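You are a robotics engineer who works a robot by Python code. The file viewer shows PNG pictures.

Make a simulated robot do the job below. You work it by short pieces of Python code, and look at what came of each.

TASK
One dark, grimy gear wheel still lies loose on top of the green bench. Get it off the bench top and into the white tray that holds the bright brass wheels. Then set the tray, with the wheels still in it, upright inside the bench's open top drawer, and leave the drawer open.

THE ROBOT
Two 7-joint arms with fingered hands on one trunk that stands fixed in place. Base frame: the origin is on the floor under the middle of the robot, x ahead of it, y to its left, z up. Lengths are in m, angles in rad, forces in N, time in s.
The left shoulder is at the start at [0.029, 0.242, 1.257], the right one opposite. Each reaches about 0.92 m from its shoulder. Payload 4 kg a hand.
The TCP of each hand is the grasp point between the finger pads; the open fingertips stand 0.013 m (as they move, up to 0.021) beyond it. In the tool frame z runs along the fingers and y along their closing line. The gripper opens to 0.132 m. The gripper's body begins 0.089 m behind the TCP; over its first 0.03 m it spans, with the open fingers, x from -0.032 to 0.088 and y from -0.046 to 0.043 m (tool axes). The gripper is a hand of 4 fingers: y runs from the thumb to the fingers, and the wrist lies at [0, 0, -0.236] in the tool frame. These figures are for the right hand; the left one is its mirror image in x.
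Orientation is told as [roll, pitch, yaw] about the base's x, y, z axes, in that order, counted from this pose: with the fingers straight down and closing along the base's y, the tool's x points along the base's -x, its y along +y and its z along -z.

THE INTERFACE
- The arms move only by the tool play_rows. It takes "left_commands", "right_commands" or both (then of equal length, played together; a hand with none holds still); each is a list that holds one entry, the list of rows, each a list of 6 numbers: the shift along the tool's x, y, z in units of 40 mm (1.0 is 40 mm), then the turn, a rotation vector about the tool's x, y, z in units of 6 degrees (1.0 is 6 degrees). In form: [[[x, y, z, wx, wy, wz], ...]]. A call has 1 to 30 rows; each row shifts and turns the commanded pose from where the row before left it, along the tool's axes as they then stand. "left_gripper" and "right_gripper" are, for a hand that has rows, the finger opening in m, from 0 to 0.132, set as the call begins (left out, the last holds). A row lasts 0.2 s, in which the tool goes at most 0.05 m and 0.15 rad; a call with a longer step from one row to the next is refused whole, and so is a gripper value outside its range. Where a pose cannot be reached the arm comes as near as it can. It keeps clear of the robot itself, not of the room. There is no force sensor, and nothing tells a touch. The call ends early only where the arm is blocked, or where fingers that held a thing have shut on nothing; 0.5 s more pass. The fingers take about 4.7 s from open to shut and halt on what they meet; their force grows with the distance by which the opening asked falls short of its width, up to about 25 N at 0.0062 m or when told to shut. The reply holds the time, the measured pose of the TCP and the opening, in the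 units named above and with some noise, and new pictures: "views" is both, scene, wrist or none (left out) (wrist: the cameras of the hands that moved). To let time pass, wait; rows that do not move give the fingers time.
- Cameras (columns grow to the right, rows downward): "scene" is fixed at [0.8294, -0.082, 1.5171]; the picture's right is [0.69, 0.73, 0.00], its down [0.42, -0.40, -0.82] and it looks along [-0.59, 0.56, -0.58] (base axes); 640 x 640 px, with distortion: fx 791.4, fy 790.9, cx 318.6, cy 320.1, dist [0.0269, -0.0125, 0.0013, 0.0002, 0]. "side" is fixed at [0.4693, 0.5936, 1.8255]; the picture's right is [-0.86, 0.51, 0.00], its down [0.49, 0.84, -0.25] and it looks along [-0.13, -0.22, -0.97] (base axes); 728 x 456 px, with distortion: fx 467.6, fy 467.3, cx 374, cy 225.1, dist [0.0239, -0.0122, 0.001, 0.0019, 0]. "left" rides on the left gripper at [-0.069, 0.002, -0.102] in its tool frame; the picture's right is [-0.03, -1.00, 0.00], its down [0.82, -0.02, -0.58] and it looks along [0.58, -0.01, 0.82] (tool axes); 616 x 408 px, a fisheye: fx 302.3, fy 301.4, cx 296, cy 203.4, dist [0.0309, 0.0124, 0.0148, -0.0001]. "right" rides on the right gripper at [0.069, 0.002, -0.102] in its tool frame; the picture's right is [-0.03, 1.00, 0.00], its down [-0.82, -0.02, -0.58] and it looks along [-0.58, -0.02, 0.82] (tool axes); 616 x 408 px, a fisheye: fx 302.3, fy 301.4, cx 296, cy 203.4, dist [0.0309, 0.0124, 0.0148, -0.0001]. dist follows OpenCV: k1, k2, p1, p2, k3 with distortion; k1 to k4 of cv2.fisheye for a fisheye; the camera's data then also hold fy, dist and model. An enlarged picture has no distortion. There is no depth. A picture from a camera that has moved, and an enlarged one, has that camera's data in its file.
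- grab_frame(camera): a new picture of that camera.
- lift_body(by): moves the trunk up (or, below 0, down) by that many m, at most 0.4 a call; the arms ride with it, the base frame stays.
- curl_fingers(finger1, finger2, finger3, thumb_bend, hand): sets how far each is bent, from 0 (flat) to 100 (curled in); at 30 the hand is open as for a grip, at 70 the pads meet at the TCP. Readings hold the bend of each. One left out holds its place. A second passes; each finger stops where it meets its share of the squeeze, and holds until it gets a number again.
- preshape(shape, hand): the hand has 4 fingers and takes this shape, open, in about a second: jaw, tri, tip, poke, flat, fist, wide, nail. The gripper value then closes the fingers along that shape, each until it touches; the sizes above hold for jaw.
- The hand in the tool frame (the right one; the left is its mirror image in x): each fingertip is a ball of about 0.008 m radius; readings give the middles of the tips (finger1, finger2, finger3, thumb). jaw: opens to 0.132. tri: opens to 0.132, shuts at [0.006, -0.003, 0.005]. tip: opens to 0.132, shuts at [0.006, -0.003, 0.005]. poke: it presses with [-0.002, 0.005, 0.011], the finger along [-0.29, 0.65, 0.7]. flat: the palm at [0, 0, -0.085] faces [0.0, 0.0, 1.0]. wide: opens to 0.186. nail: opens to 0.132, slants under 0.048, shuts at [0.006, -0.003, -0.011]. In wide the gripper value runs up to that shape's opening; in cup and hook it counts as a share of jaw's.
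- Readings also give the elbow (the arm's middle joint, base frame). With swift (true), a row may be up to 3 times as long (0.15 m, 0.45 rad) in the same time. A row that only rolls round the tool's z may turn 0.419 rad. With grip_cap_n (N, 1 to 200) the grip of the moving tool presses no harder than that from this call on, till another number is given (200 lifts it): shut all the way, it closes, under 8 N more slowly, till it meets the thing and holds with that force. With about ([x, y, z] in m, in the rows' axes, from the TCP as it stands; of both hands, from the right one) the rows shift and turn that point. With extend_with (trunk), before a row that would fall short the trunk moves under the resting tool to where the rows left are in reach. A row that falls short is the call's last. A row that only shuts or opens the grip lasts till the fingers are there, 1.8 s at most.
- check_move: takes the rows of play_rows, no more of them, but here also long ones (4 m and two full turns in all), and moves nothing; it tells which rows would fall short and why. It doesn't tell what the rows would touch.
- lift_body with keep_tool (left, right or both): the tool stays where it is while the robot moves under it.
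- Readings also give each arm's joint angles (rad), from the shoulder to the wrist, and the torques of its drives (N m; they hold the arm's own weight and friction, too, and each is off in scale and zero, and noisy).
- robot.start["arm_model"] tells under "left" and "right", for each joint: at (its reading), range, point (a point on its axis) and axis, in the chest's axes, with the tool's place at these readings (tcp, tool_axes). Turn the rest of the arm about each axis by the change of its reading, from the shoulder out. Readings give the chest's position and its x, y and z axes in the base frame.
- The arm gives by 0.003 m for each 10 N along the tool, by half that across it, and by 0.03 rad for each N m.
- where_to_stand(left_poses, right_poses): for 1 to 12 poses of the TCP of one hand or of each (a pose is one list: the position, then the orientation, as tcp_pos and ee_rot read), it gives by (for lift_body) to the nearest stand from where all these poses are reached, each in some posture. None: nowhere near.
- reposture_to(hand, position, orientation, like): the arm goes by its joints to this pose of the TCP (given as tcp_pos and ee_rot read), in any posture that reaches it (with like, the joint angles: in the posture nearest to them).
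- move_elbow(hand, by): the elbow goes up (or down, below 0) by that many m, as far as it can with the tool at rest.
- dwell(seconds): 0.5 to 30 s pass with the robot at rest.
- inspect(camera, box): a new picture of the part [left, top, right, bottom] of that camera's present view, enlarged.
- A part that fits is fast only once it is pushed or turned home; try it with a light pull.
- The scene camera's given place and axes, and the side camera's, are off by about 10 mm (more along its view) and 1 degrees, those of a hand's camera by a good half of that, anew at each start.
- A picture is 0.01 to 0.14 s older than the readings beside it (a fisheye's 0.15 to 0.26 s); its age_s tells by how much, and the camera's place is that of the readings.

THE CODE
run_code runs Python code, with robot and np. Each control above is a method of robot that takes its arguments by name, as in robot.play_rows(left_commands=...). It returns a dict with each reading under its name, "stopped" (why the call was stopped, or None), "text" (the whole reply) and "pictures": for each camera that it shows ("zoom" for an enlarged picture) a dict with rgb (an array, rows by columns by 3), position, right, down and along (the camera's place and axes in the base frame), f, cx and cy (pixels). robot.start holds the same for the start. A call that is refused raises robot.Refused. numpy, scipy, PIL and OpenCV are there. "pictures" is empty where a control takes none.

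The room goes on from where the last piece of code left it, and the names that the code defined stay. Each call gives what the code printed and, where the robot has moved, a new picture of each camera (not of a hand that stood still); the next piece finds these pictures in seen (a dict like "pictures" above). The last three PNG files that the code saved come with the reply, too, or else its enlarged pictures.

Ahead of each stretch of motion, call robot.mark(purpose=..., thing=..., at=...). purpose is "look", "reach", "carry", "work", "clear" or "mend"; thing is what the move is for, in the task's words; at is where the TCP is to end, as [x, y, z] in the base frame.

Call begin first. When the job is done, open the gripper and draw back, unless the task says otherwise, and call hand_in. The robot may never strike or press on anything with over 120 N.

Request:
begin()

```text
The code runs in /workdir/runs/start0.
time_s: 0.0
left_tcp_pos: [0.3241, 0.4969, 1.1841]
left_ee_rot: [0.0, 0.0, -0.001]
left_finger_gap: 0.1321
left_shape: jaw
left_bend: [30.0, 30.0, 30.0, 30.0]
left_fingertips: [[-0.0176, 0.0743, 0.0051], [0.0181, 0.0739, 0.0048], [0.0176, -0.0739, 0.0047], [-0.0183, -0.0744, 0.0051]]
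left_joint angles: [0.403, 2.023, -0.204, 1.991, 2.035, -1.573, 1.861]
left_joint torques: [4.12, 12.7, 7.57, -2.46, 0.11, 0.02, 0.17]
left_elbow: [0.0013, 0.5629, 1.4057]
right_tcp_pos: [0.4682, 0.0506, 1.1603]
right_ee_rot: [0.0, 0.001, 0.002]
right_finger_gap: 0.1318
right_shape: jaw
right_bend: [30.0, 30.0, 30.0, 30.0]
right_fingertips: [[0.0173, 0.0737, 0.0043], [-0.0187, 0.075, 0.0052], [-0.0181, -0.0747, 0.0048], [0.0179, -0.074, 0.0058]]
right_joint angles: [1.58, 0.058, -1.124, 1.468, 1.494, -2.011, -0.183]
right_joint torques: [23.68, -0.98, 10.4, 3.21, 0.09, -0.12, 0.09]
right_elbow: [0.3834, -0.2329, 1.261]
trunk travel left (down, up): [-0.484, 0.272]
chest position: [0.0097, -0.0003, 1.2574]
chest axes: [[0.9994, 0.0004, -0.0341], [-0.0004, 1.0, -0.0001], [0.0341, 0.0001, 0.9994]]
at 0 s; pictures: scene, right, left, side
```

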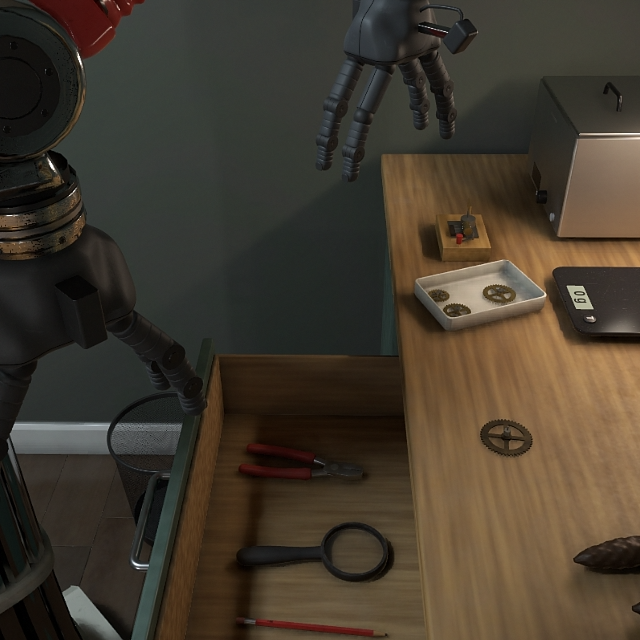

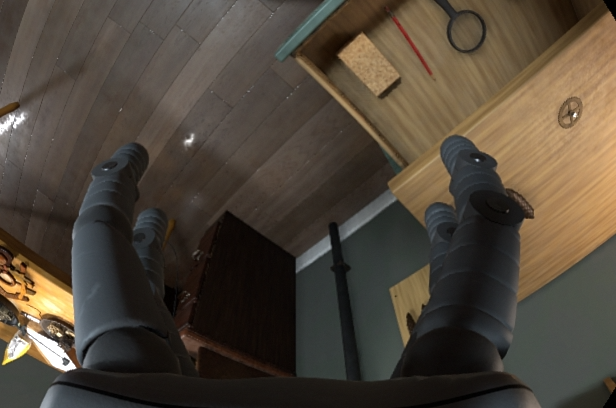

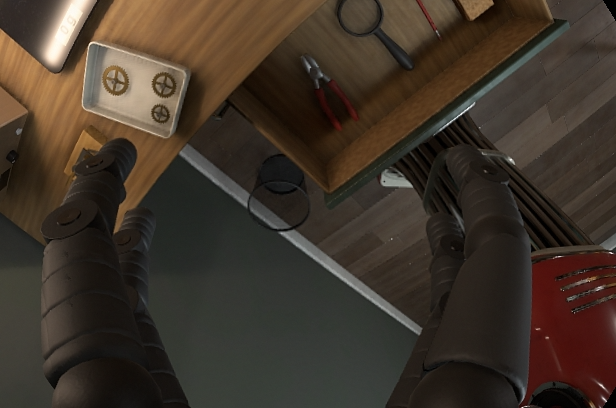

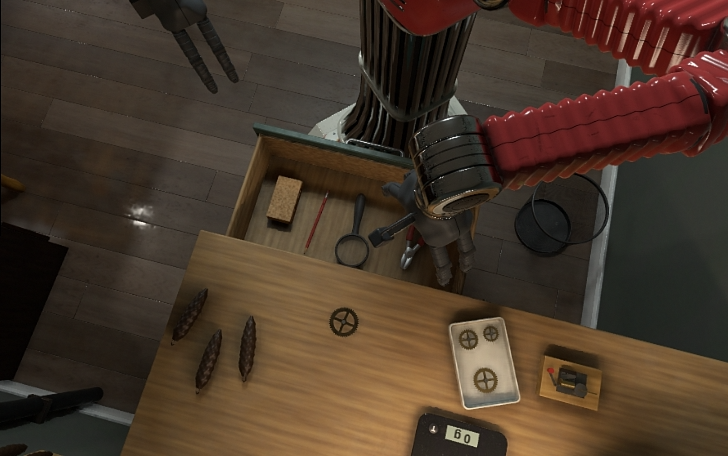

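```python
import json, pickle
s=robot.start
print(s.keys())
for k,v in s['pictures'].items():
    print(k,{a:(b if a!='rgb' else b.shape) for a,b in v.items()})
print(json.dumps(s['arm_model'],default=lambda o:o.tolist()))
print(s['text'])
import os; print(os.listdir('.'))
r=robot.inspect(camera='scene',box=[400,190,580,370])
print({a:(b if a!='rgb' else b.shape) for a,b in r['pictures']['zoom'].items()})
r2=robot.inspect(camera='scene',box=[450,380,570,500])
r3=robot.inspect(camera='side',box=[420,290,620,430])
```

```text
dict_keys(['stopped', 'text', 'time_s', 'left_tcp_pos', 'left_ee_rot', 'left_finger_gap', 'left_shape', 'left_bend', 'left_fingertips', 'left_joint angles', 'left_joint torques', 'left_elbow', 'right_tcp_pos', 'right_ee_rot', 'right_finger_gap', 'right_shape', 'right_bend', 'right_fingertips', 'right_joint angles', 'right_joint torques', 'right_elbow', 'trunk travel left (down, up)', 'chest position', 'chest axes', 'pictures', 'arm_model'])
scene {'position': array([ 0.8294, -0.082 ,  1.5171]), 'right': array([0.6866, 0.727 , 0.    ]), 'down': array([ 0.4198, -0.3964, -0.8165]), 'along': array([-0.5936,  0.5606, -0.5774]), 'f': 791.4, 'cx': 318.6, 'cy': 320.1, 'fy': 790.9, 'dist': array([ 0.0269, -0.0125,  0.0013,  0.0002,  0.    ]), 'model': 'radial', 'age_s': 0.11, 'rgb': (640, 640, 3)}
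right {'position': array([0.3999, 0.0534, 1.2625]), 'right': array([ 0.024 ,  0.9997, -0.0018]), 'down': array([ 0.818 , -0.0186,  0.575 ]), 'along': array([ 0.5748, -0.0152, -0.8182]), 'f': 302.3, 'cx': 296.0, 'cy': 203.4, 'fy': 301.4, 'dist': array([ 0.0309,  0.0124,  0.0148, -0.0001]), 'model': 'fisheye', 'age_s': 0.219, 'rgb': (408, 616, 3)}
left {'position': array([0.3942, 0.4977, 1.2855]), 'right': array([ 2.510e-02, -9.997e-01,  4.000e-04]), 'down': array([-0.8153, -0.0202,  0.5786]), 'along': array([-0.5784, -0.0149, -0.8156]), 'f': 302.3, 'cx': 296.0, 'cy': 203.4, 'fy': 301.4, 'dist': array([ 0.0309,  0.0124,  0.0148, -0.0001]), 'model': 'fisheye', 'age_s': 0.18, 'rgb': (408, 616, 3)}
side {'position': array([0.4693, 0.5936, 1.8255]), 'right': array([-0.8626,  0.5058,  0.    ]), 'down': array([ 0.4898,  0.8353, -0.2495]), 'along': array([-0.1262, -0.2152, -0.9684]), 'f': 467.6, 'cx': 374.0, 'cy': 225.1, 'fy': 467.3, 'dist': array([ 0.0239, -0.0122,  0.001 ,  0.0019,  0.    ]), 'model': 'radial', 'age_s': 0.098, 'rgb': (456, 728, 3)}
{"left": {"at": [0.40317, 2.02353, -0.20351, 1.9909, 2.03488, -1.57307, 1.8607], "range": [[-1.15192, 2.96706], [-0.40143, 2.56563], [-2.56563, 2.56563], [0.03491, 2.51327], [-2.86234, 2.86234], [-2.00713, 2.00713], [-3.00197, 3.00197]], "point": [[0.0191, 0.1703, 0.0015], [0.0191, 0.2423, 0.0015], [0.0009, 0.3377, 0.0442], [-0.0117, 0.563, 0.1505], [0.0957, 0.5595, 0.1682], [0.3082, 0.4961, 0.1759], [0.3101, 0.4961, 0.121]], "axis": [[0.0, -1.0, -0.0001], [0.9195, 0.0, 0.393], [0.1719, -0.8992, -0.4023], [0.1603, 0.4285, -0.8892], [-0.9576, 0.286, -0.0348], [-0.2859, -0.9582, -0.0099], [-0.034, -0.0002, 0.9994]], "slides": [false, false, false, false, false, false, false], "tcp": [0.3163, 0.4961, -0.0603], "tool_axes": [[-0.9994, 0.0001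, -0.034], [0.0001, 1.0, 0.0002], [0.034, 0.0002, -0.9994]]}, "right": {"at": [1.57935, 0.05794, -1.12434, 1.46869, 1.4947, -2.01062, -0.18343], "range": [[-1.15192, 2.96706], [-0.40143, 2.56563], [-2.56563, 2.56563], [0.03491, 2.51327], [-2.86234, 2.86234], [-2.00713, 2.00713], [-3.00197, 3.00197]], "point": [[0.0191, -0.1705, 0.0015], [0.0191, -0.2425, 0.0015], [0.125, -0.2486, 0.0024], [0.3736, -0.2352, 0.018], [0.4197, -0.1468, 0.062], [0.4529, 0.0507, 0.1576], [0.4548, 0.0507, 0.1027]], "axis": [[0.0, -1.0, -0.0001], [0.0092, 0.0001, -1.0], [0.9983, -0.0578, 0.0092], [-0.0332, -0.4311, 0.9017], [0.1498, 0.8899, 0.431], [0.9828, -0.1817, 0.0337], [0.0343, -0.0002, -0.9994]], "slides": [false, false, false, false, false, false, false], "tcp": [0.461, 0.0506, -0.0786], "tool_axes": [[-0.9994, -0.0007, -0.0343], [-0.0007, 1.0, -0.0003], [0.0343, -0.0002, -0.9994]]}}
time_s: 0.0
left_tcp_pos: [0.3241, 0.4969, 1.1841]
left_ee_rot: [0.0, 0.0, -0.001]
left_finger_gap: 0.1321
left_shape: jaw
left_bend: [30.0, 30.0, 30.0, 30.0]
left_fingertips: [[-0.0176, 0.0743, 0.0051], [0.0181, 0.0739, 0.0048], [0.0176, -0.0739, 0.0047], [-0.0183, -0.0744, 0.0051]]
left_joint angles: [0.403, 2.023, -0.204, 1.991, 2.035, -1.573, 1.861]
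left_joint torques: [4.12, 12.7, 7.57, -2.46, 0.11, 0.02, 0.17]
left_elbow: [0.0013, 0.5629, 1.4057]
right_tcp_pos: [0.4682, 0.0506, 1.1603]
right_ee_rot: [0.0, 0.001, 0.002]
right_finger_gap: 0.1318
right_shape: jaw
right_bend: [30.0, 30.0, 30.0, 30.0]
right_fingertips: [[0.0173, 0.0737, 0.0043], [-0.0187, 0.075, 0.0052], [-0.0181, -0.0747, 0.0048], [0.0179, -0.074, 0.0058]]
right_joint angles: [1.58, 0.058, -1.124, 1.468, 1.494, -2.011, -0.183]
right_joint torques: [23.68, -0.98, 10.4, 3.21, 0.09, -0.12, 0.09]
right_elbow: [0.3834, -0.2329, 1.261]
trunk travel left (down, up): [-0.484, 0.272]
chest position: [0.0097, -0.0003, 1.2574]
chest axes: [[0.9994, 0.0004, -0.0341], [-0.0004, 1.0, -0.0001], [0.0341, 0.0001, 0.9994]]
['now.json', '.link', '.new', '.mark', '.shown', 'printed.txt', 'pics']
{'position': array([ 0.8294, -0.082 ,  1.5171]), 'right': array([0.6866, 0.727 , 0.    ]), 'down': array([ 0.4198, -0.3964, -0.8165]), 'along': array([-0.5936,  0.5606, -0.5774]), 'f': 2813.2, 'cx': -287.9, 'cy': 462.5, 'age_s': 0.11, 'rgb': (640, 640, 3)}
at 0 s; pictures: 002_zoom.png, 003_zoom.png, 004_zoom.png
```

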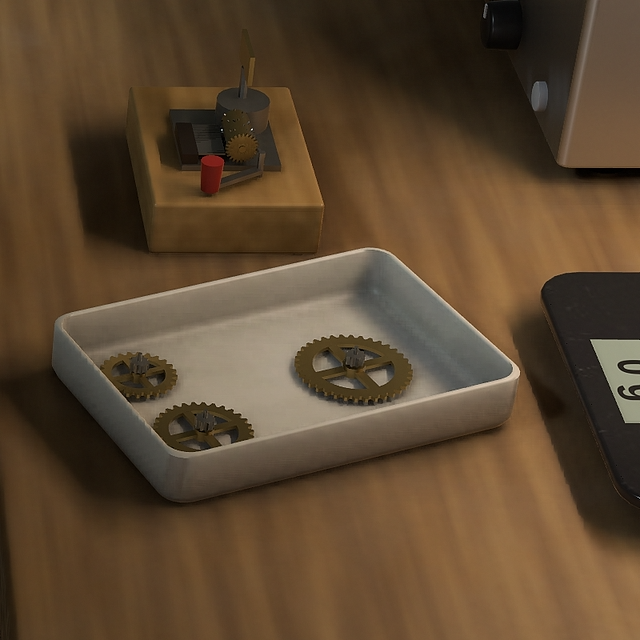

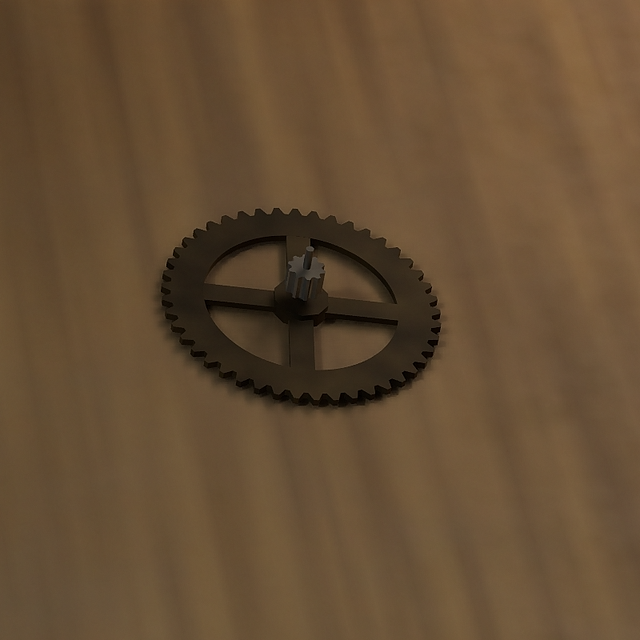

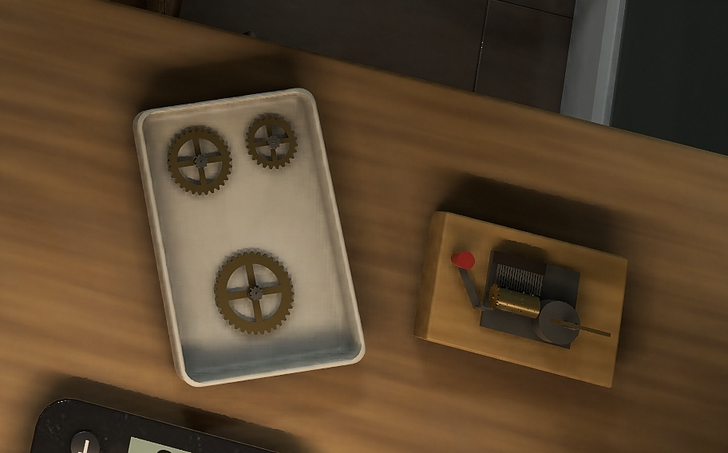

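```python
import cv2
from PIL import Image
from scipy.spatial.transform import Rotation as Rot
from scipy.optimize import least_squares
Z={'sc_tray':r['pictures']['zoom'],'sc_gear':r2['pictures']['zoom'],'sd_tray':r3['pictures']['zoom']}
P0=s['pictures']
def camR(c): return np.stack([c['right'],c['down'],c['along']],1)
def Kof(c): return np.array([[c['f'],0,c['cx']],[0,c.get('fy',c['f']),c['cy']],[0,0,1.]])
def nrm(c,uv):
    p=np.array(uv,float).reshape(-1,1,2)
    m=c.get('model')
    if m=='fisheye': n=cv2.fisheye.undistortPoints(p,Kof(c),np.array(c['dist'],float))
    elif m=='radial': n=cv2.undistortPoints(p,Kof(c),np.array(c['dist'],float))
    else: n=cv2.undistortPoints(p,Kof(c),None)
    n=n.reshape(-1,2)
    return np.c_[n,np.ones(len(n))]
def ray(c,uv):
    d=camR(c)@nrm(c,uv)[0]
    return np.array(c['position'],float), d/np.linalg.norm(d)
def proj(c,X):
    X=np.array(X,float).reshape(-1,3)
    Y=(X-c['position'])@np.linalg.inv(camR(c)).T
    m=c.get('model')
    if m=='fisheye': p,_=cv2.fisheye.projectPoints(Y.reshape(-1,1,3),np.zeros(3),np.zeros(3),Kof(c),np.array(c['dist'],float))
    else: p,_=cv2.projectPoints(Y,np.zeros(3),np.zeros(3),Kof(c),np.array(c['dist'],float) if m=='radial' else None)
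    return p.reshape(-1,2)
def onz(c,uv,z):
    o,d=ray(c,uv); return o+d*(z-o[2])/d[2]
def tri(obs):
    A=np.zeros((3,3));b=np.zeros(3);rs=[ray(c,uv) for c,uv in obs]
    for o,d in rs:
        M=np.eye(3)-np.outer(d,d);A+=M;b+=M@o
    X=np.linalg.solve(A,b)
    return X,[round(float(np.linalg.norm(np.cross(X-o,d))),4) for o,d in rs]
np.set_printoptions(precision=4,suppress=True,linewidth=150)
Z['sd_gear']=robot.inspect(camera='side',box=[284,284,404,360])['pictures']['zoom']
Z['l_tray']=robot.inspect(camera='left',box=[50,25,230,150])['pictures']['zoom']
Z['r_gear']=robot.inspect(camera='right',box=[520,80,616,144])['pictures']['zoom']
print(tri([(P0['scene'],(506.5,437)),(P0['side'],(344,321.5)),(P0['right'],(570,112))]))
```

```text
(array([0.4971, 0.5225, 0.8745]), [0.0124, 0.0006, 0.0127])
at 0 s; pictures: 005_zoom.png, 006_zoom.png, 007_zoom.png
```

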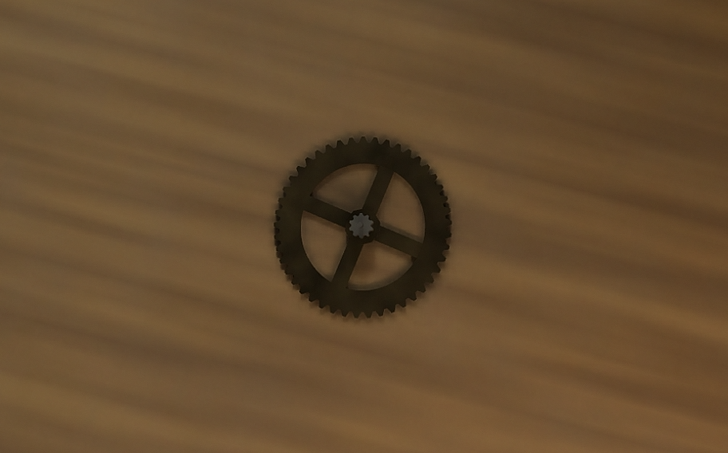

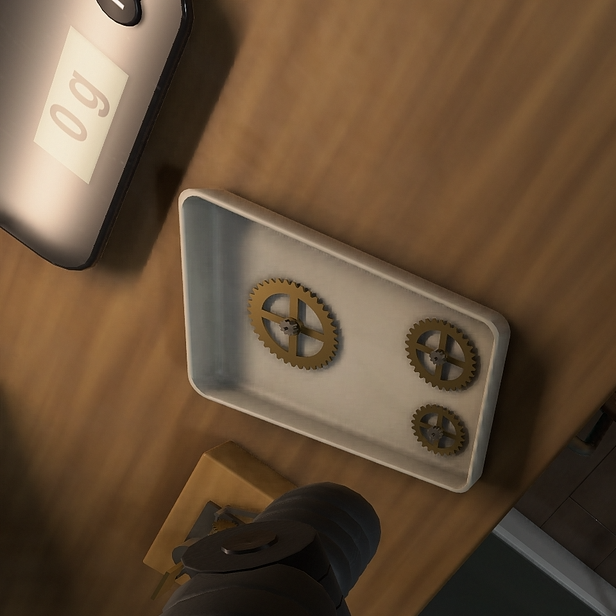

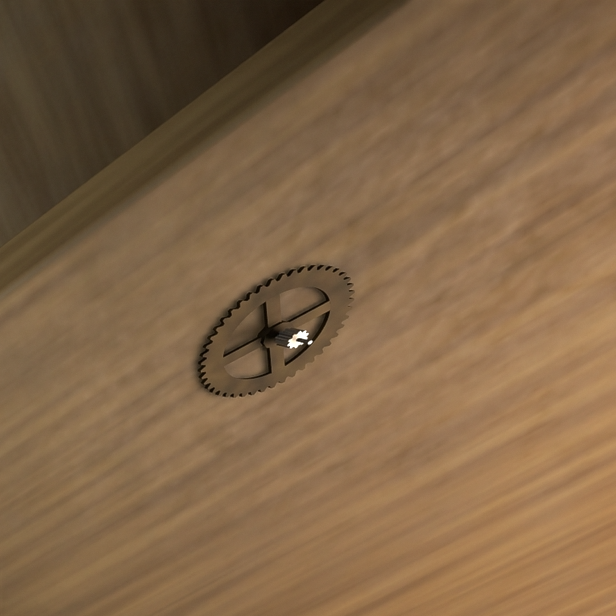

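```python
Z['sc_lh']=robot.inspect(camera='scene',box=[290,20,480,210])['pictures']['zoom']
Z['sc_rh']=robot.inspect(camera='scene',box=[0,280,240,520])['pictures']['zoom']
Z['sc_dr']=robot.inspect(camera='scene',box=[120,320,440,640])['pictures']['zoom']
```

```text
at 0 s; pictures: 008_zoom.png, 009_zoom.png, 010_zoom.png
```

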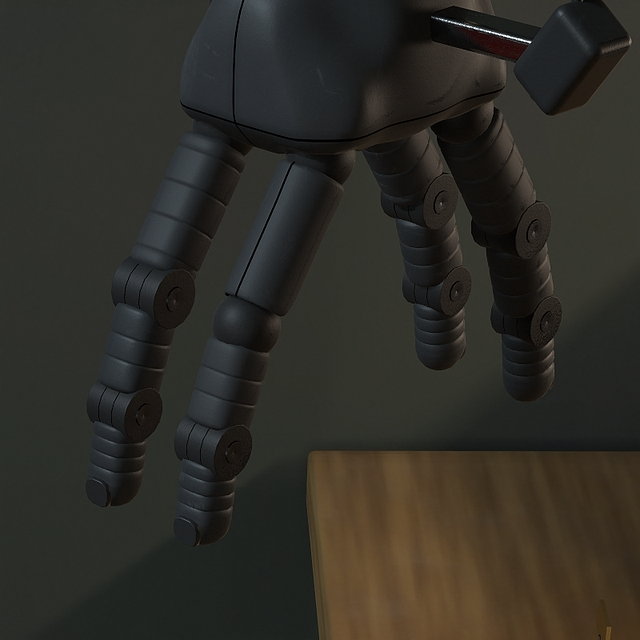

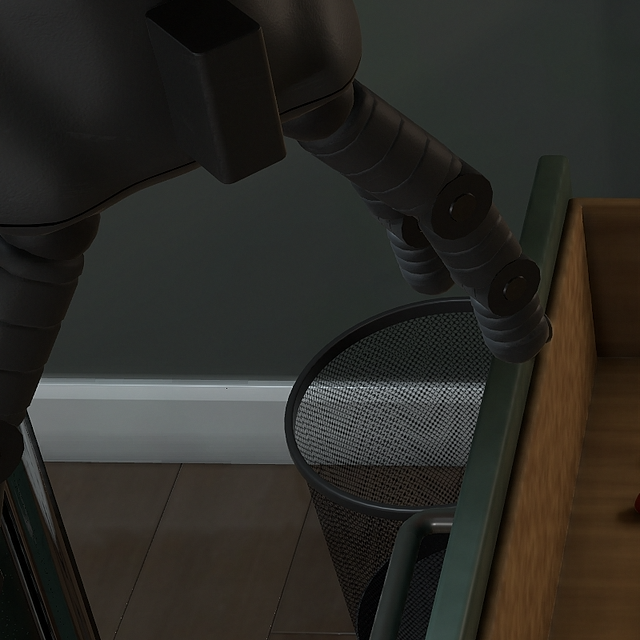

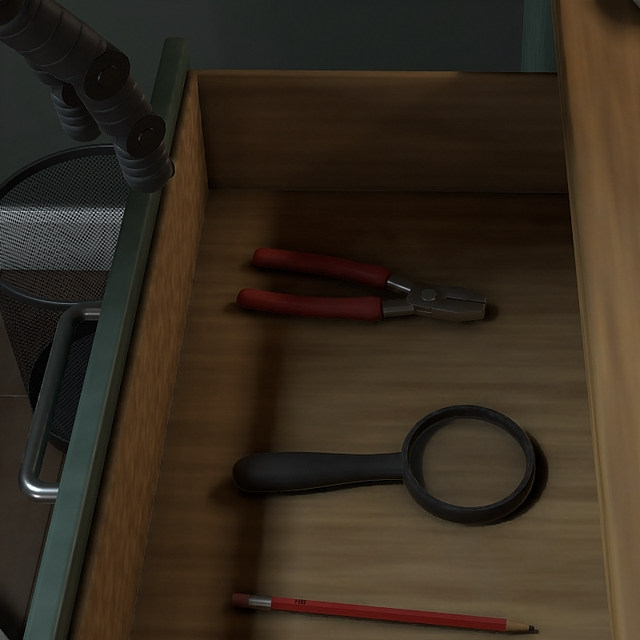

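```python
Z['sd_dr']=robot.inspect(camera='side',box=[190,110,500,305])['pictures']['zoom']
Z['sd_lh']=robot.inspect(camera='side',box=[340,180,530,300])['pictures']['zoom']
Z['sd_rh']=robot.inspect(camera='side',box=[100,0,270,106])['pictures']['zoom']
```

```text
at 0 s; pictures: 011_zoom.png, 012_zoom.png, 013_zoom.png
```

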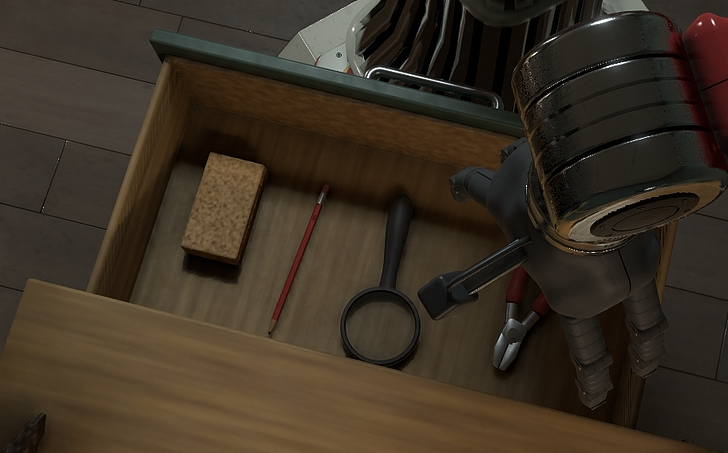

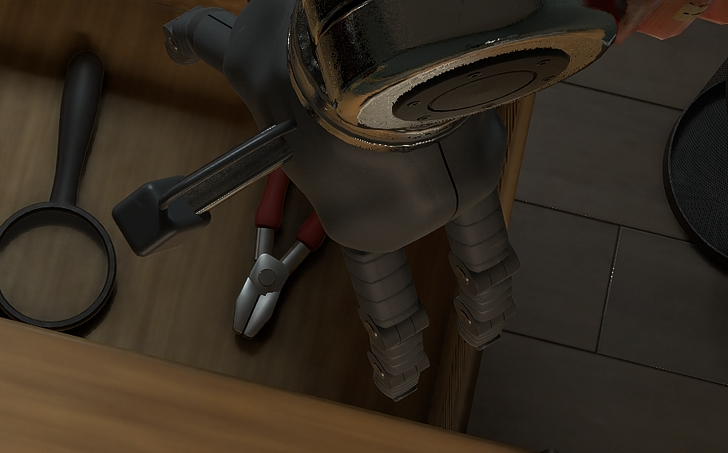

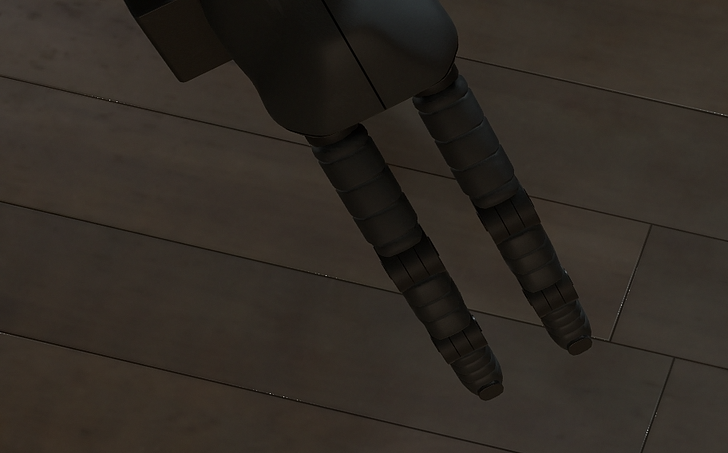

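```python
Z['l_dr1']=robot.inspect(camera='left',box=[200,0,420,220])['pictures']['zoom']
Z['l_dr2']=robot.inspect(camera='left',box=[380,0,590,150])['pictures']['zoom']
Z['r_dr']=robot.inspect(camera='right',box=[265,0,505,210])['pictures']['zoom']
```

```text
at 0 s; pictures: 014_zoom.png, 015_zoom.png, 016_zoom.png
```

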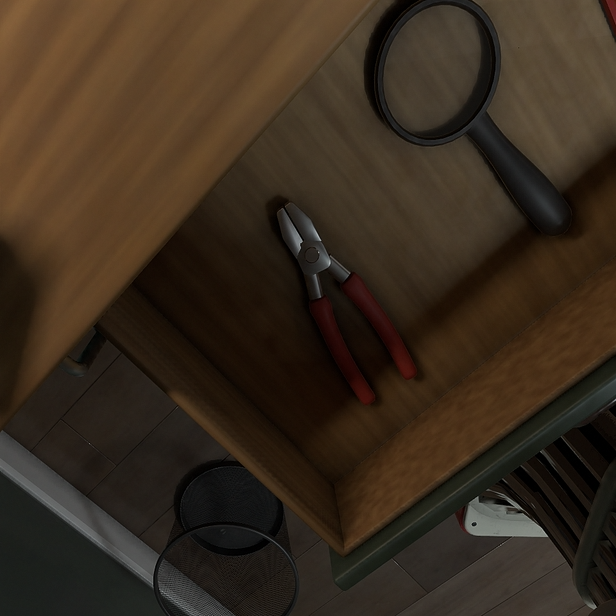

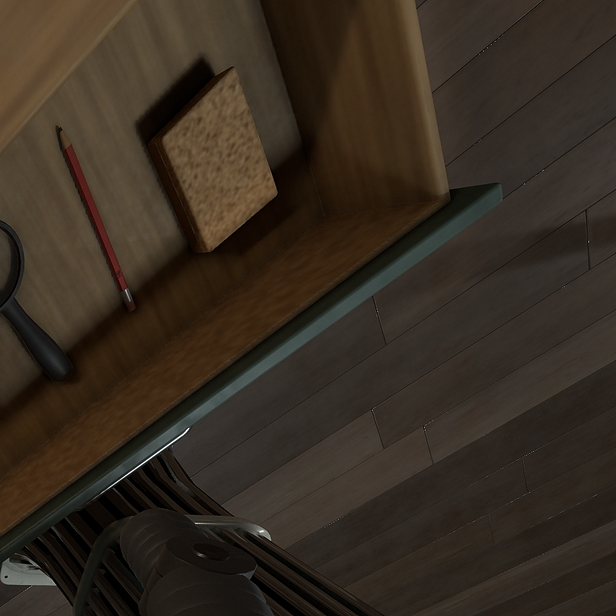

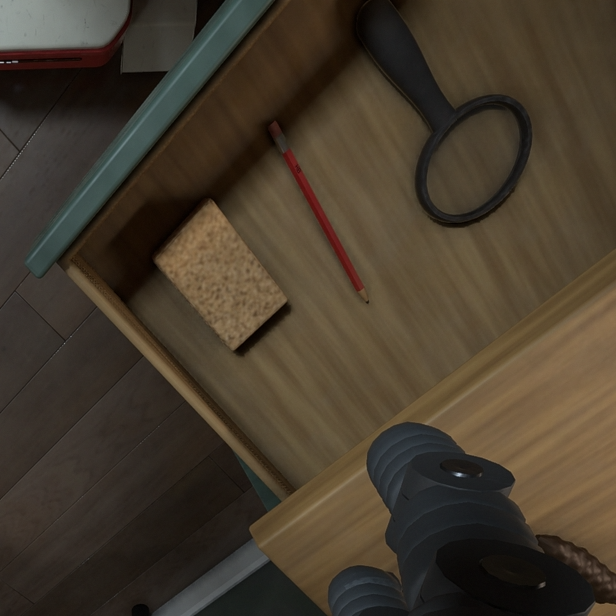

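```python
def Rtool(rpy): return Rot.from_euler('xyz',rpy).as_matrix()@np.diag([-1.,1,-1])
def tips(st,h): 
    R=Rtool(st[h+'_ee_rot']); return np.array(st[h+'_tcp_pos'])+np.array(st[h+'_fingertips'])@R.T
def show(c,name,pts=None,scale=1,gamma=0.7,lines=None,crop=None,rad=None):
    im=(255*(c['rgb']/255.)**gamma).astype(np.uint8)
    x0=y0=0
    if crop: x0,y0,x1,y1=crop; im=im[y0:y1,x0:x1]
    im=np.ascontiguousarray(cv2.resize(im,None,fx=scale,fy=scale,interpolation=cv2.INTER_CUBIC))
    f=lambda p:(int(round((p[0]-x0+.5)*scale-.5)),int(round((p[1]-y0+.5)*scale-.5)))
    if pts is not None:
        for i,p in enumerate(proj(c,pts)):
            cv2.drawMarker(im,f(p),(0,255,0),cv2.MARKER_CROSS,10,1)
            if rad: cv2.circle(im,f(p),int(rad*c['f']*scale/np.linalg.norm(np.array(pts)[i]-c['position'])),(0,255,0),1)
    if lines is not None:
        for L in lines:
            L=np.array(L); Q=np.concatenate([np.linspace(L[i],L[i+1],12) for i in range(len(L)-1)])
            q=proj(c,Q); cv2.polylines(im,[np.array([f(p) for p in q],np.int32)],False,(0,255,255),1,cv2.LINE_AA)
    Image.fromarray(im).save(name)
show(P0['left'],'a.png',tips(s,'left'),2,rad=.008)
show(P0['right'],'b.png',tips(s,'right'),2,rad=.008)
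show(Z['sc_lh'],'c.png',tips(s,'left'),1.5,rad=.008)
```

```text
at 0 s; pictures: a.png, b.png, c.png
```

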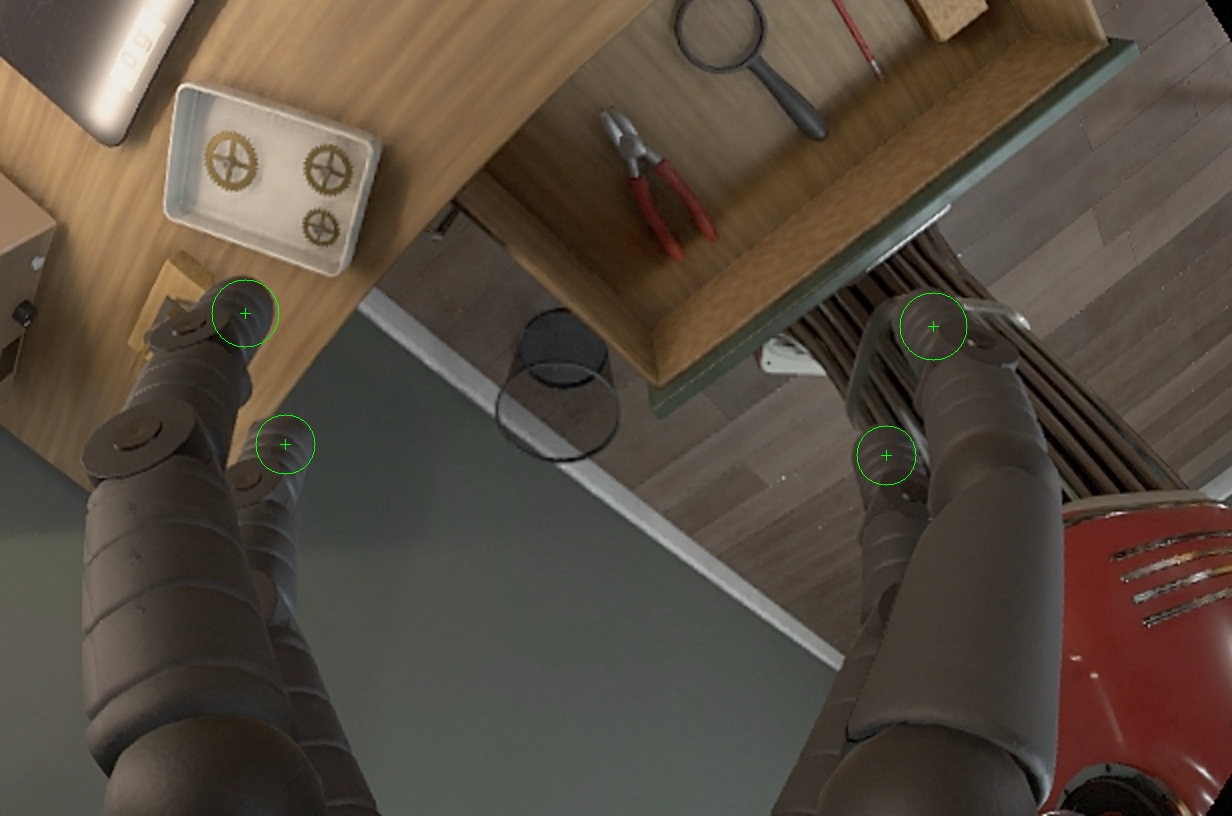

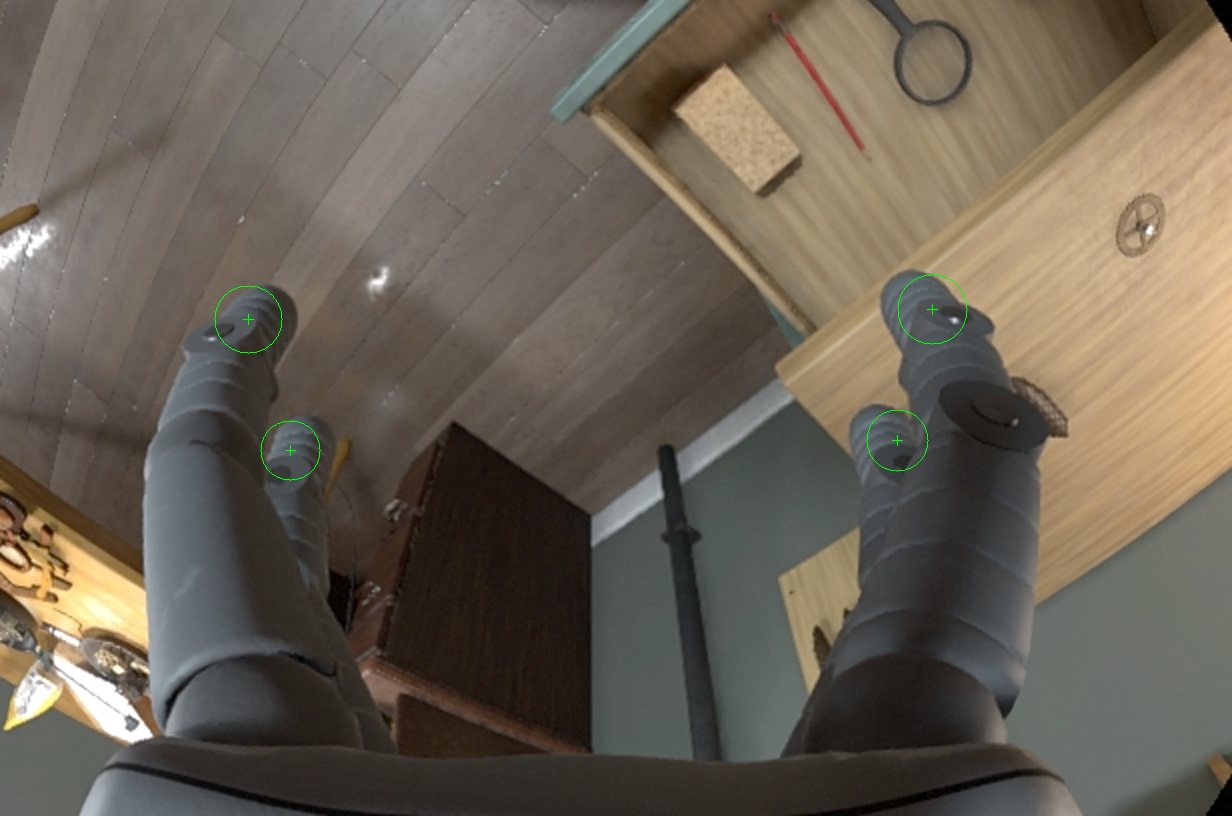

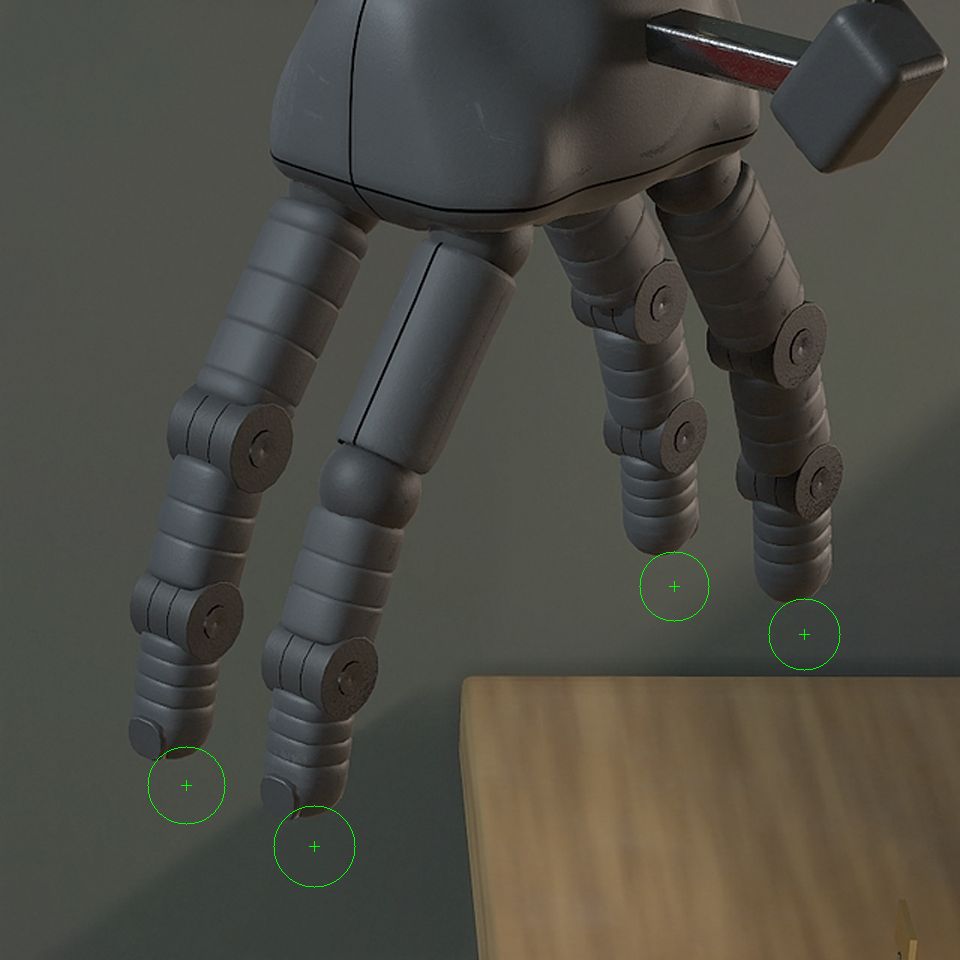

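```python
for k in P0: Z['0_'+k]=P0[k]
def camname(k):
    if k.startswith('sc') or k.endswith('_scene'): return 'scene'
    if k.startswith('sd') or k.endswith('_side'): return 'side'
    if k.startswith('l_') or k.endswith('_left'): return 'left'
    return 'right'
CAMS=['scene','side','left','right']
D={c:np.zeros(6) for c in CAMS}
def fix(c,name,d=None):
    d=D[name] if d is None else d
    R=camR(c); U,_,Vt=np.linalg.svd(R); R=U@Vt
    c2=dict(c); c2['position']=np.array(c['position'])+R@d[:3]
    R2=R@Rot.from_rotvec(d[3:]).as_matrix()
    c2['right'],c2['down'],c2['along']=R2.T
    return c2
def C(k): return fix(Z[k],camname(k))
h=lambda u,v:((u+.5)/2-.5,(v+.5)/2-.5)
OBS={
'gearpin':[('sc_gear',(310,248)),('sd_gear',(362,226)),('r_gear',(310,342.5))],
'w1':[('sc_tray',(356,349)),('sd_tray',(256,293)),('l_tray',(283,325))],
'w2':[('sc_tray',(206,412)),('sd_tray',(201,160)),('l_tray',(434,357))],
'w3':[('sc_tray',(140,354)),('sd_tray',(273,141)),('l_tray',(430,433))],
'ptip':[('sc_dr',(537,631)),('sd_dr',(269,336)),('l_dr2',(58,127)),('r_dr',(368,303))],
'pend':[('sc_dr',(233,600)),('sd_dr',(326,186)),('l_dr2',(132,309)),('r_dr',(273,123))],
'pivot':[('sc_dr',(428,294)),('sd_lh',(267,277)),('l_dr1',(311,255))],
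'ck1':[('sd_dr',(210,153)),('l_dr2',(277,194)),('r_dr',(154,259))],
'ck2':[('sd_dr',(264,166)),('l_dr2',(209,251)),('r_dr',(211,199))],
'ck3':[('sd_dr',(237,260)),('l_dr2',(161,139)),('r_dr',(287,300))],
'ck4':[('sd_dr',(181,246)),('l_dr2',(234,68)),('r_dr',(233,350))],
'knob':[('sc_tray',(212,160)),('sd_tray',(463,260))],
'bcorner':[('sd_dr',(29,279)),('r_dr',(252,532))],
'mb1':[('sc_tray',(155,207)),('sd_tray',(447,213)),('l_tray',(205,452))],
'lens':[('sc_dr',(469,458)),('sd_dr',(380.5,326)),('l_dr1',(437,70)),('r_dr',(474,159))],
'dcornerL':[('sc_dr',(190,71)),('l_dr1',(344,556))],
'dcornerR':[('sd_dr',(166,56)),('l_dr2',(450,199)),('r_dr',(59,263))],
}
TL=tips(s,'left');TR=tips(s,'right')
KN=[('sc_lh',(528,376),TL[0]),('sc_lh',(440,346),TL[1]),('sc_lh',(114,480),TL[2]),('sc_lh',(204,517),TL[3]),
('sc_rh',(516,330),TR[1]),('sc_rh',(430,265),TR[0]),
('sd_rh',(483,381),TR[1]),('sd_rh',(572,336),TR[0]),
('sd_lh',(395,377),TL[0]),('sd_lh',(478,326),TL[1]),
('0_left',h(243,309),TL[0]),('0_left',h(280,445),TL[1]),('0_left',h(884,452),TL[2]),('0_left',h(927,322),TL[3]),
('0_right',h(914,304),TR[0]),('0_right',h(879,434),TR[1]),('0_right',h(305,445),TR[2]),('0_right',h(265,318),TR[3])]
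def angres(c,n,X):
    Y=camR(c).T@(X-c['position']); Y=Y/np.linalg.norm(Y); n=n/np.linalg.norm(n)
    e1=np.cross([0,1,0],n);e1/=np.linalg.norm(e1);e2=np.cross(n,e1)
    return np.array([Y@e1,Y@e2])
def BA(extra=None,verbose=True):
    global D,PT
    names=list(OBS)
    X0=np.array([tri([(C(k),uv) for k,uv in OBS[n]])[0] for n in names])
    N={n:[(k,nrm(Z[k],uv)[0]) for k,uv in OBS[n]] for n in names}
    KNn=[(k,nrm(Z[k],uv)[0],X) for k,uv,X in KN]
    keys=set(k for n in names for k,_ in OBS[n])|set(k for k,_,_ in KN)
    def f(x,det=False):
        d={c:x[6*i:6*i+6] for i,c in enumerate(CAMS)}; X=x[24:].reshape(-1,3); res=[]
        cs={k:fix(Z[k],None,d[camname(k)]) for k in keys}
        for c in CAMS:
            sc=1 if c in('scene','side') else .55
            res.append(d[c]/(sc*np.array([.006,.006,.01,.01,.01,.01])))
        for i,n in enumerate(names):
            for k,nn in N[n]:
                e=angres(cs[k],nn,X[i])/(.0008 if camname(k) in('scene','side') else .0018); res.append(e)
                if det and np.abs(e).max()>1.5: print('  res',n,k,e)
        for k,nn,Xk in KNn:
            e=angres(cs[k],nn,Xk)*np.linalg.norm(Xk-cs[k]['position'])/.001; res.append(e)
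            if det and np.abs(e).max()>1.5: print('  res known',k,e)
        if extra: res.append(np.array(extra(dict(zip(names,X)),d)))
        return np.concatenate(res)
    o=least_squares(f,np.r_[np.concatenate([D[c] for c in CAMS]),X0.ravel()],loss='soft_l1',x_scale=.01)
    f(o.x,True)
    D={c:o.x[6*i:6*i+6] for i,c in enumerate(CAMS)}; PT=dict(zip(names,o.x[24:].reshape(-1,3)))
    sd=np.sqrt(np.diag(np.linalg.inv(o.jac.T@o.jac)))[24:].reshape(-1,3)
    if verbose:
        for c in CAMS: print(c,D[c])
        for i,n in enumerate(names): print(n,PT[n],sd[i])
BA()
```

```text
res bcorner sd_dr [6.7387 0.0664]
  res bcorner r_dr [-0.616   3.0386]
  res mb1 l_tray [58.2583 41.0183]
scene [ 0.0007  0.0111 -0.0071 -0.0043 -0.0005  0.0097]
side [ 0.0017 -0.0012 -0.0023 -0.007   0.0018  0.0077]
left [0.0006 0.0006 0.0001 0.0003 0.0022 0.0004]
right [-0.0002  0.0014 -0.0084  0.0001  0.0018 -0.0001]
gearpin [0.4993 0.5291 0.8796] [0.0012 0.0013 0.0019]
w1 [0.3182 0.7647 0.8771] [0.0015 0.0023 0.0026]
w2 [0.3038 0.6839 0.8778] [0.0015 0.0019 0.0024]
w3 [0.2601 0.6969 0.8789] [0.0016 0.002  0.0026]
ptip [0.5082 0.3264 0.695 ] [0.0017 0.0014 0.003 ]
pend [0.3745 0.2134 0.6984] [0.0017 0.0014 0.0033]
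pivot [0.2868 0.4576 0.7077] [0.0018 0.0016 0.0033]
ck1 [0.4652 0.1239 0.72  ] [0.0016 0.0014 0.0038]
ck2 [0.4229 0.167  0.7204] [0.0016 0.0014 0.0035]
ck3 [0.4982 0.243  0.7196] [0.0017 0.0014 0.0034]
ck4 [0.5404 0.2007 0.7219] [0.0017 0.0014 0.0034]
knob [0.209  0.8061 0.9055] [0.002  0.0026 0.0029]
bcorner [0.6626 0.2045 0.8476] [0.0036 0.0014 0.0052]
mb1 [0.1969 0.7845 0.886 ] [0.0021 0.0026 0.003 ]
lens [0.4023 0.3793 0.7042] [0.0017 0.0015 0.0031]
dcornerL [0.0756 0.4224 0.8053] [0.0027 0.0016 0.0034]
dcornerR [0.4551 0.0449 0.8059] [0.0014 0.0013 0.0035]
at 0 s; pictures: none, as the robot has not moved
```

```python
del OBS['bcorner']; OBS['mb1']=OBS['mb1'][:2]
OBS['mb2']=[('sc_tray',(324,204)),('sd_tray',(427,340)),('l_tray',(205,452))]
BA()
print('gear centre', tri([(C('sc_gear'),(301,303)),(C('sd_gear'),(363,227)),(C('r_gear'),(277,331))]))
def ortho(c,z,o,eu,ev,ur,vr,res=.001,name=None,grid=.05,gamma=.6):
    us=np.arange(ur[0],ur[1],res);vs=np.arange(vr[1],vr[0],-res)
    U,V=np.meshgrid(us,vs); X=np.r_[o[:2],z]+U[...,None]*eu+V[...,None]*ev
    p=proj(c,X.reshape(-1,3)).reshape(U.shape+(2,)).astype(np.float32)
    im=cv2.remap((255*(c['rgb']/255.)**gamma).astype(np.uint8),p[...,0],p[...,1],cv2.INTER_CUBIC)
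    if grid:
        ov=im.copy()
        for u in np.arange(np.ceil(ur[0]/grid)*grid,ur[1],grid):
            x=int(round((u-ur[0])/res)); cv2.line(ov,(x,0),(x,im.shape[0]),(0,255,255),1); 
        for v in np.arange(np.ceil(vr[0]/grid)*grid,vr[1],grid):
            y=int(round((vr[1]-v)/res)); cv2.line(ov,(0,y),(im.shape[1],y),(0,255,255),1)
        im=cv2.addWeighted(ov,.3,im,.7,0)
        for u in np.arange(np.ceil(ur[0]/grid)*grid,ur[1],grid):
            cv2.putText(im,'%.2f'%u,(int(round((u-ur[0])/res))+2,12),0,.4,(255,255,0),1)
        for v in np.arange(np.ceil(vr[0]/grid)*grid,vr[1],grid):
            cv2.putText(im,'%.2f'%v,(2,int(round((vr[1]-v)/res))-2),0,.4,(255,255,0),1)
    if name: Image.fromarray(im).save(name)
    return im
a=PT['dcornerR']-PT['dcornerL']; print(np.degrees(np.arctan2(a[1],a[0])),np.linalg.norm(a))
EU=np.array([1,-1,0])/2**.5; EV=np.array([1,1,0])/2**.5; O=np.zeros(3)
def uv(X): X=np.array(X); return np.stack([X@EU,X@EV,X[...,2]],-1)
def W(u,v,z): return u*EU+v*EV+np.array([0,0,z])
for n in PT: print(n,uv(PT[n]))
ortho(C('0_side'),.698,O,EU,EV,(-.35,.4),(.28,.75),.0007,'a.png')
ortho(C('0_scene'),.698,O,EU,EV,(-.35,.4),(.28,.75),.0007,'b.png')
ortho(C('0_side'),.865,O,EU,EV,(-.6,.4),(.5,1.0),.0008,'c.png');
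```

```text
res lens l_dr1 [0.0282 1.5977]
  res mb2 l_tray [-1.8938 -0.0084]
scene [ 0.0013  0.0101 -0.0079 -0.0057 -0.0013  0.0096]
side [ 0.0016 -0.0015 -0.0032 -0.0073  0.002   0.0073]
left [ 0.0009  0.0006 -0.0002  0.0006  0.0006  0.001 ]
right [-0.0001  0.0013 -0.0081  0.0004  0.0016 -0.001 ]
gearpin [0.4993 0.5293 0.8789] [0.0012 0.0013 0.0018]
w1 [0.3181 0.7654 0.8762] [0.0015 0.0023 0.0025]
w2 [0.3037 0.6844 0.8769] [0.0014 0.0018 0.0024]
w3 [0.2598 0.6974 0.8779] [0.0016 0.002  0.0026]
ptip [0.5084 0.3264 0.694 ] [0.0017 0.0014 0.0029]
pend [0.3744 0.2131 0.6972] [0.0017 0.0014 0.0032]
pivot [0.2866 0.4577 0.7063] [0.0018 0.0016 0.0033]
ck1 [0.4652 0.1236 0.7194] [0.0016 0.0014 0.0037]
ck2 [0.4228 0.1668 0.7197] [0.0016 0.0014 0.0034]
ck3 [0.4982 0.2429 0.719 ] [0.0017 0.0014 0.0033]
ck4 [0.5404 0.2006 0.7214] [0.0017 0.0013 0.0034]
knob [0.2083 0.8068 0.9042] [0.002  0.0026 0.0029]
mb1 [0.1955 0.7849 0.8844] [0.0021 0.0025 0.003 ]
lens [0.4023 0.3793 0.7031] [0.0017 0.0015 0.003 ]
dcornerL [0.0743 0.4227 0.8035] [0.0026 0.0016 0.0033]
dcornerR [0.455  0.0447 0.8055] [0.0014 0.0013 0.0034]
mb2 [0.2478 0.8366 0.8858] [0.0019 0.0028 0.0031]
gear centre (array([0.4991, 0.529 , 0.8628]), [0.0002, 0.0007, 0.0009])
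-44.80002151728586 0.536513296505169
gearpin [-0.0212  0.7273  0.8789]
w1 [-0.3162  0.7661  0.8762]
w2 [-0.2692  0.6987  0.8769]
w3 [-0.3094  0.6769  0.8779]
ptip [0.1287 0.5902 0.694 ]
pend [0.114  0.4154 0.6972]
pivot [-0.121   0.5263  0.7063]
ck1 [0.2415 0.4164 0.7194]
ck2 [0.181  0.4169 0.7197]
ck3 [0.1805 0.524  0.719 ]
ck4 [0.2403 0.524  0.7214]
knob [-0.4232  0.7178  0.9042]
mb1 [-0.4167  0.6932  0.8844]
lens [0.0163 0.5526 0.7031]
dcornerL [-0.2463  0.3515  0.8035]
dcornerR [0.2902 0.3533 0.8055]
mb2 [-0.4163  0.7668  0.8858]
at 0 s; pictures: a.png, b.png, c.png
```

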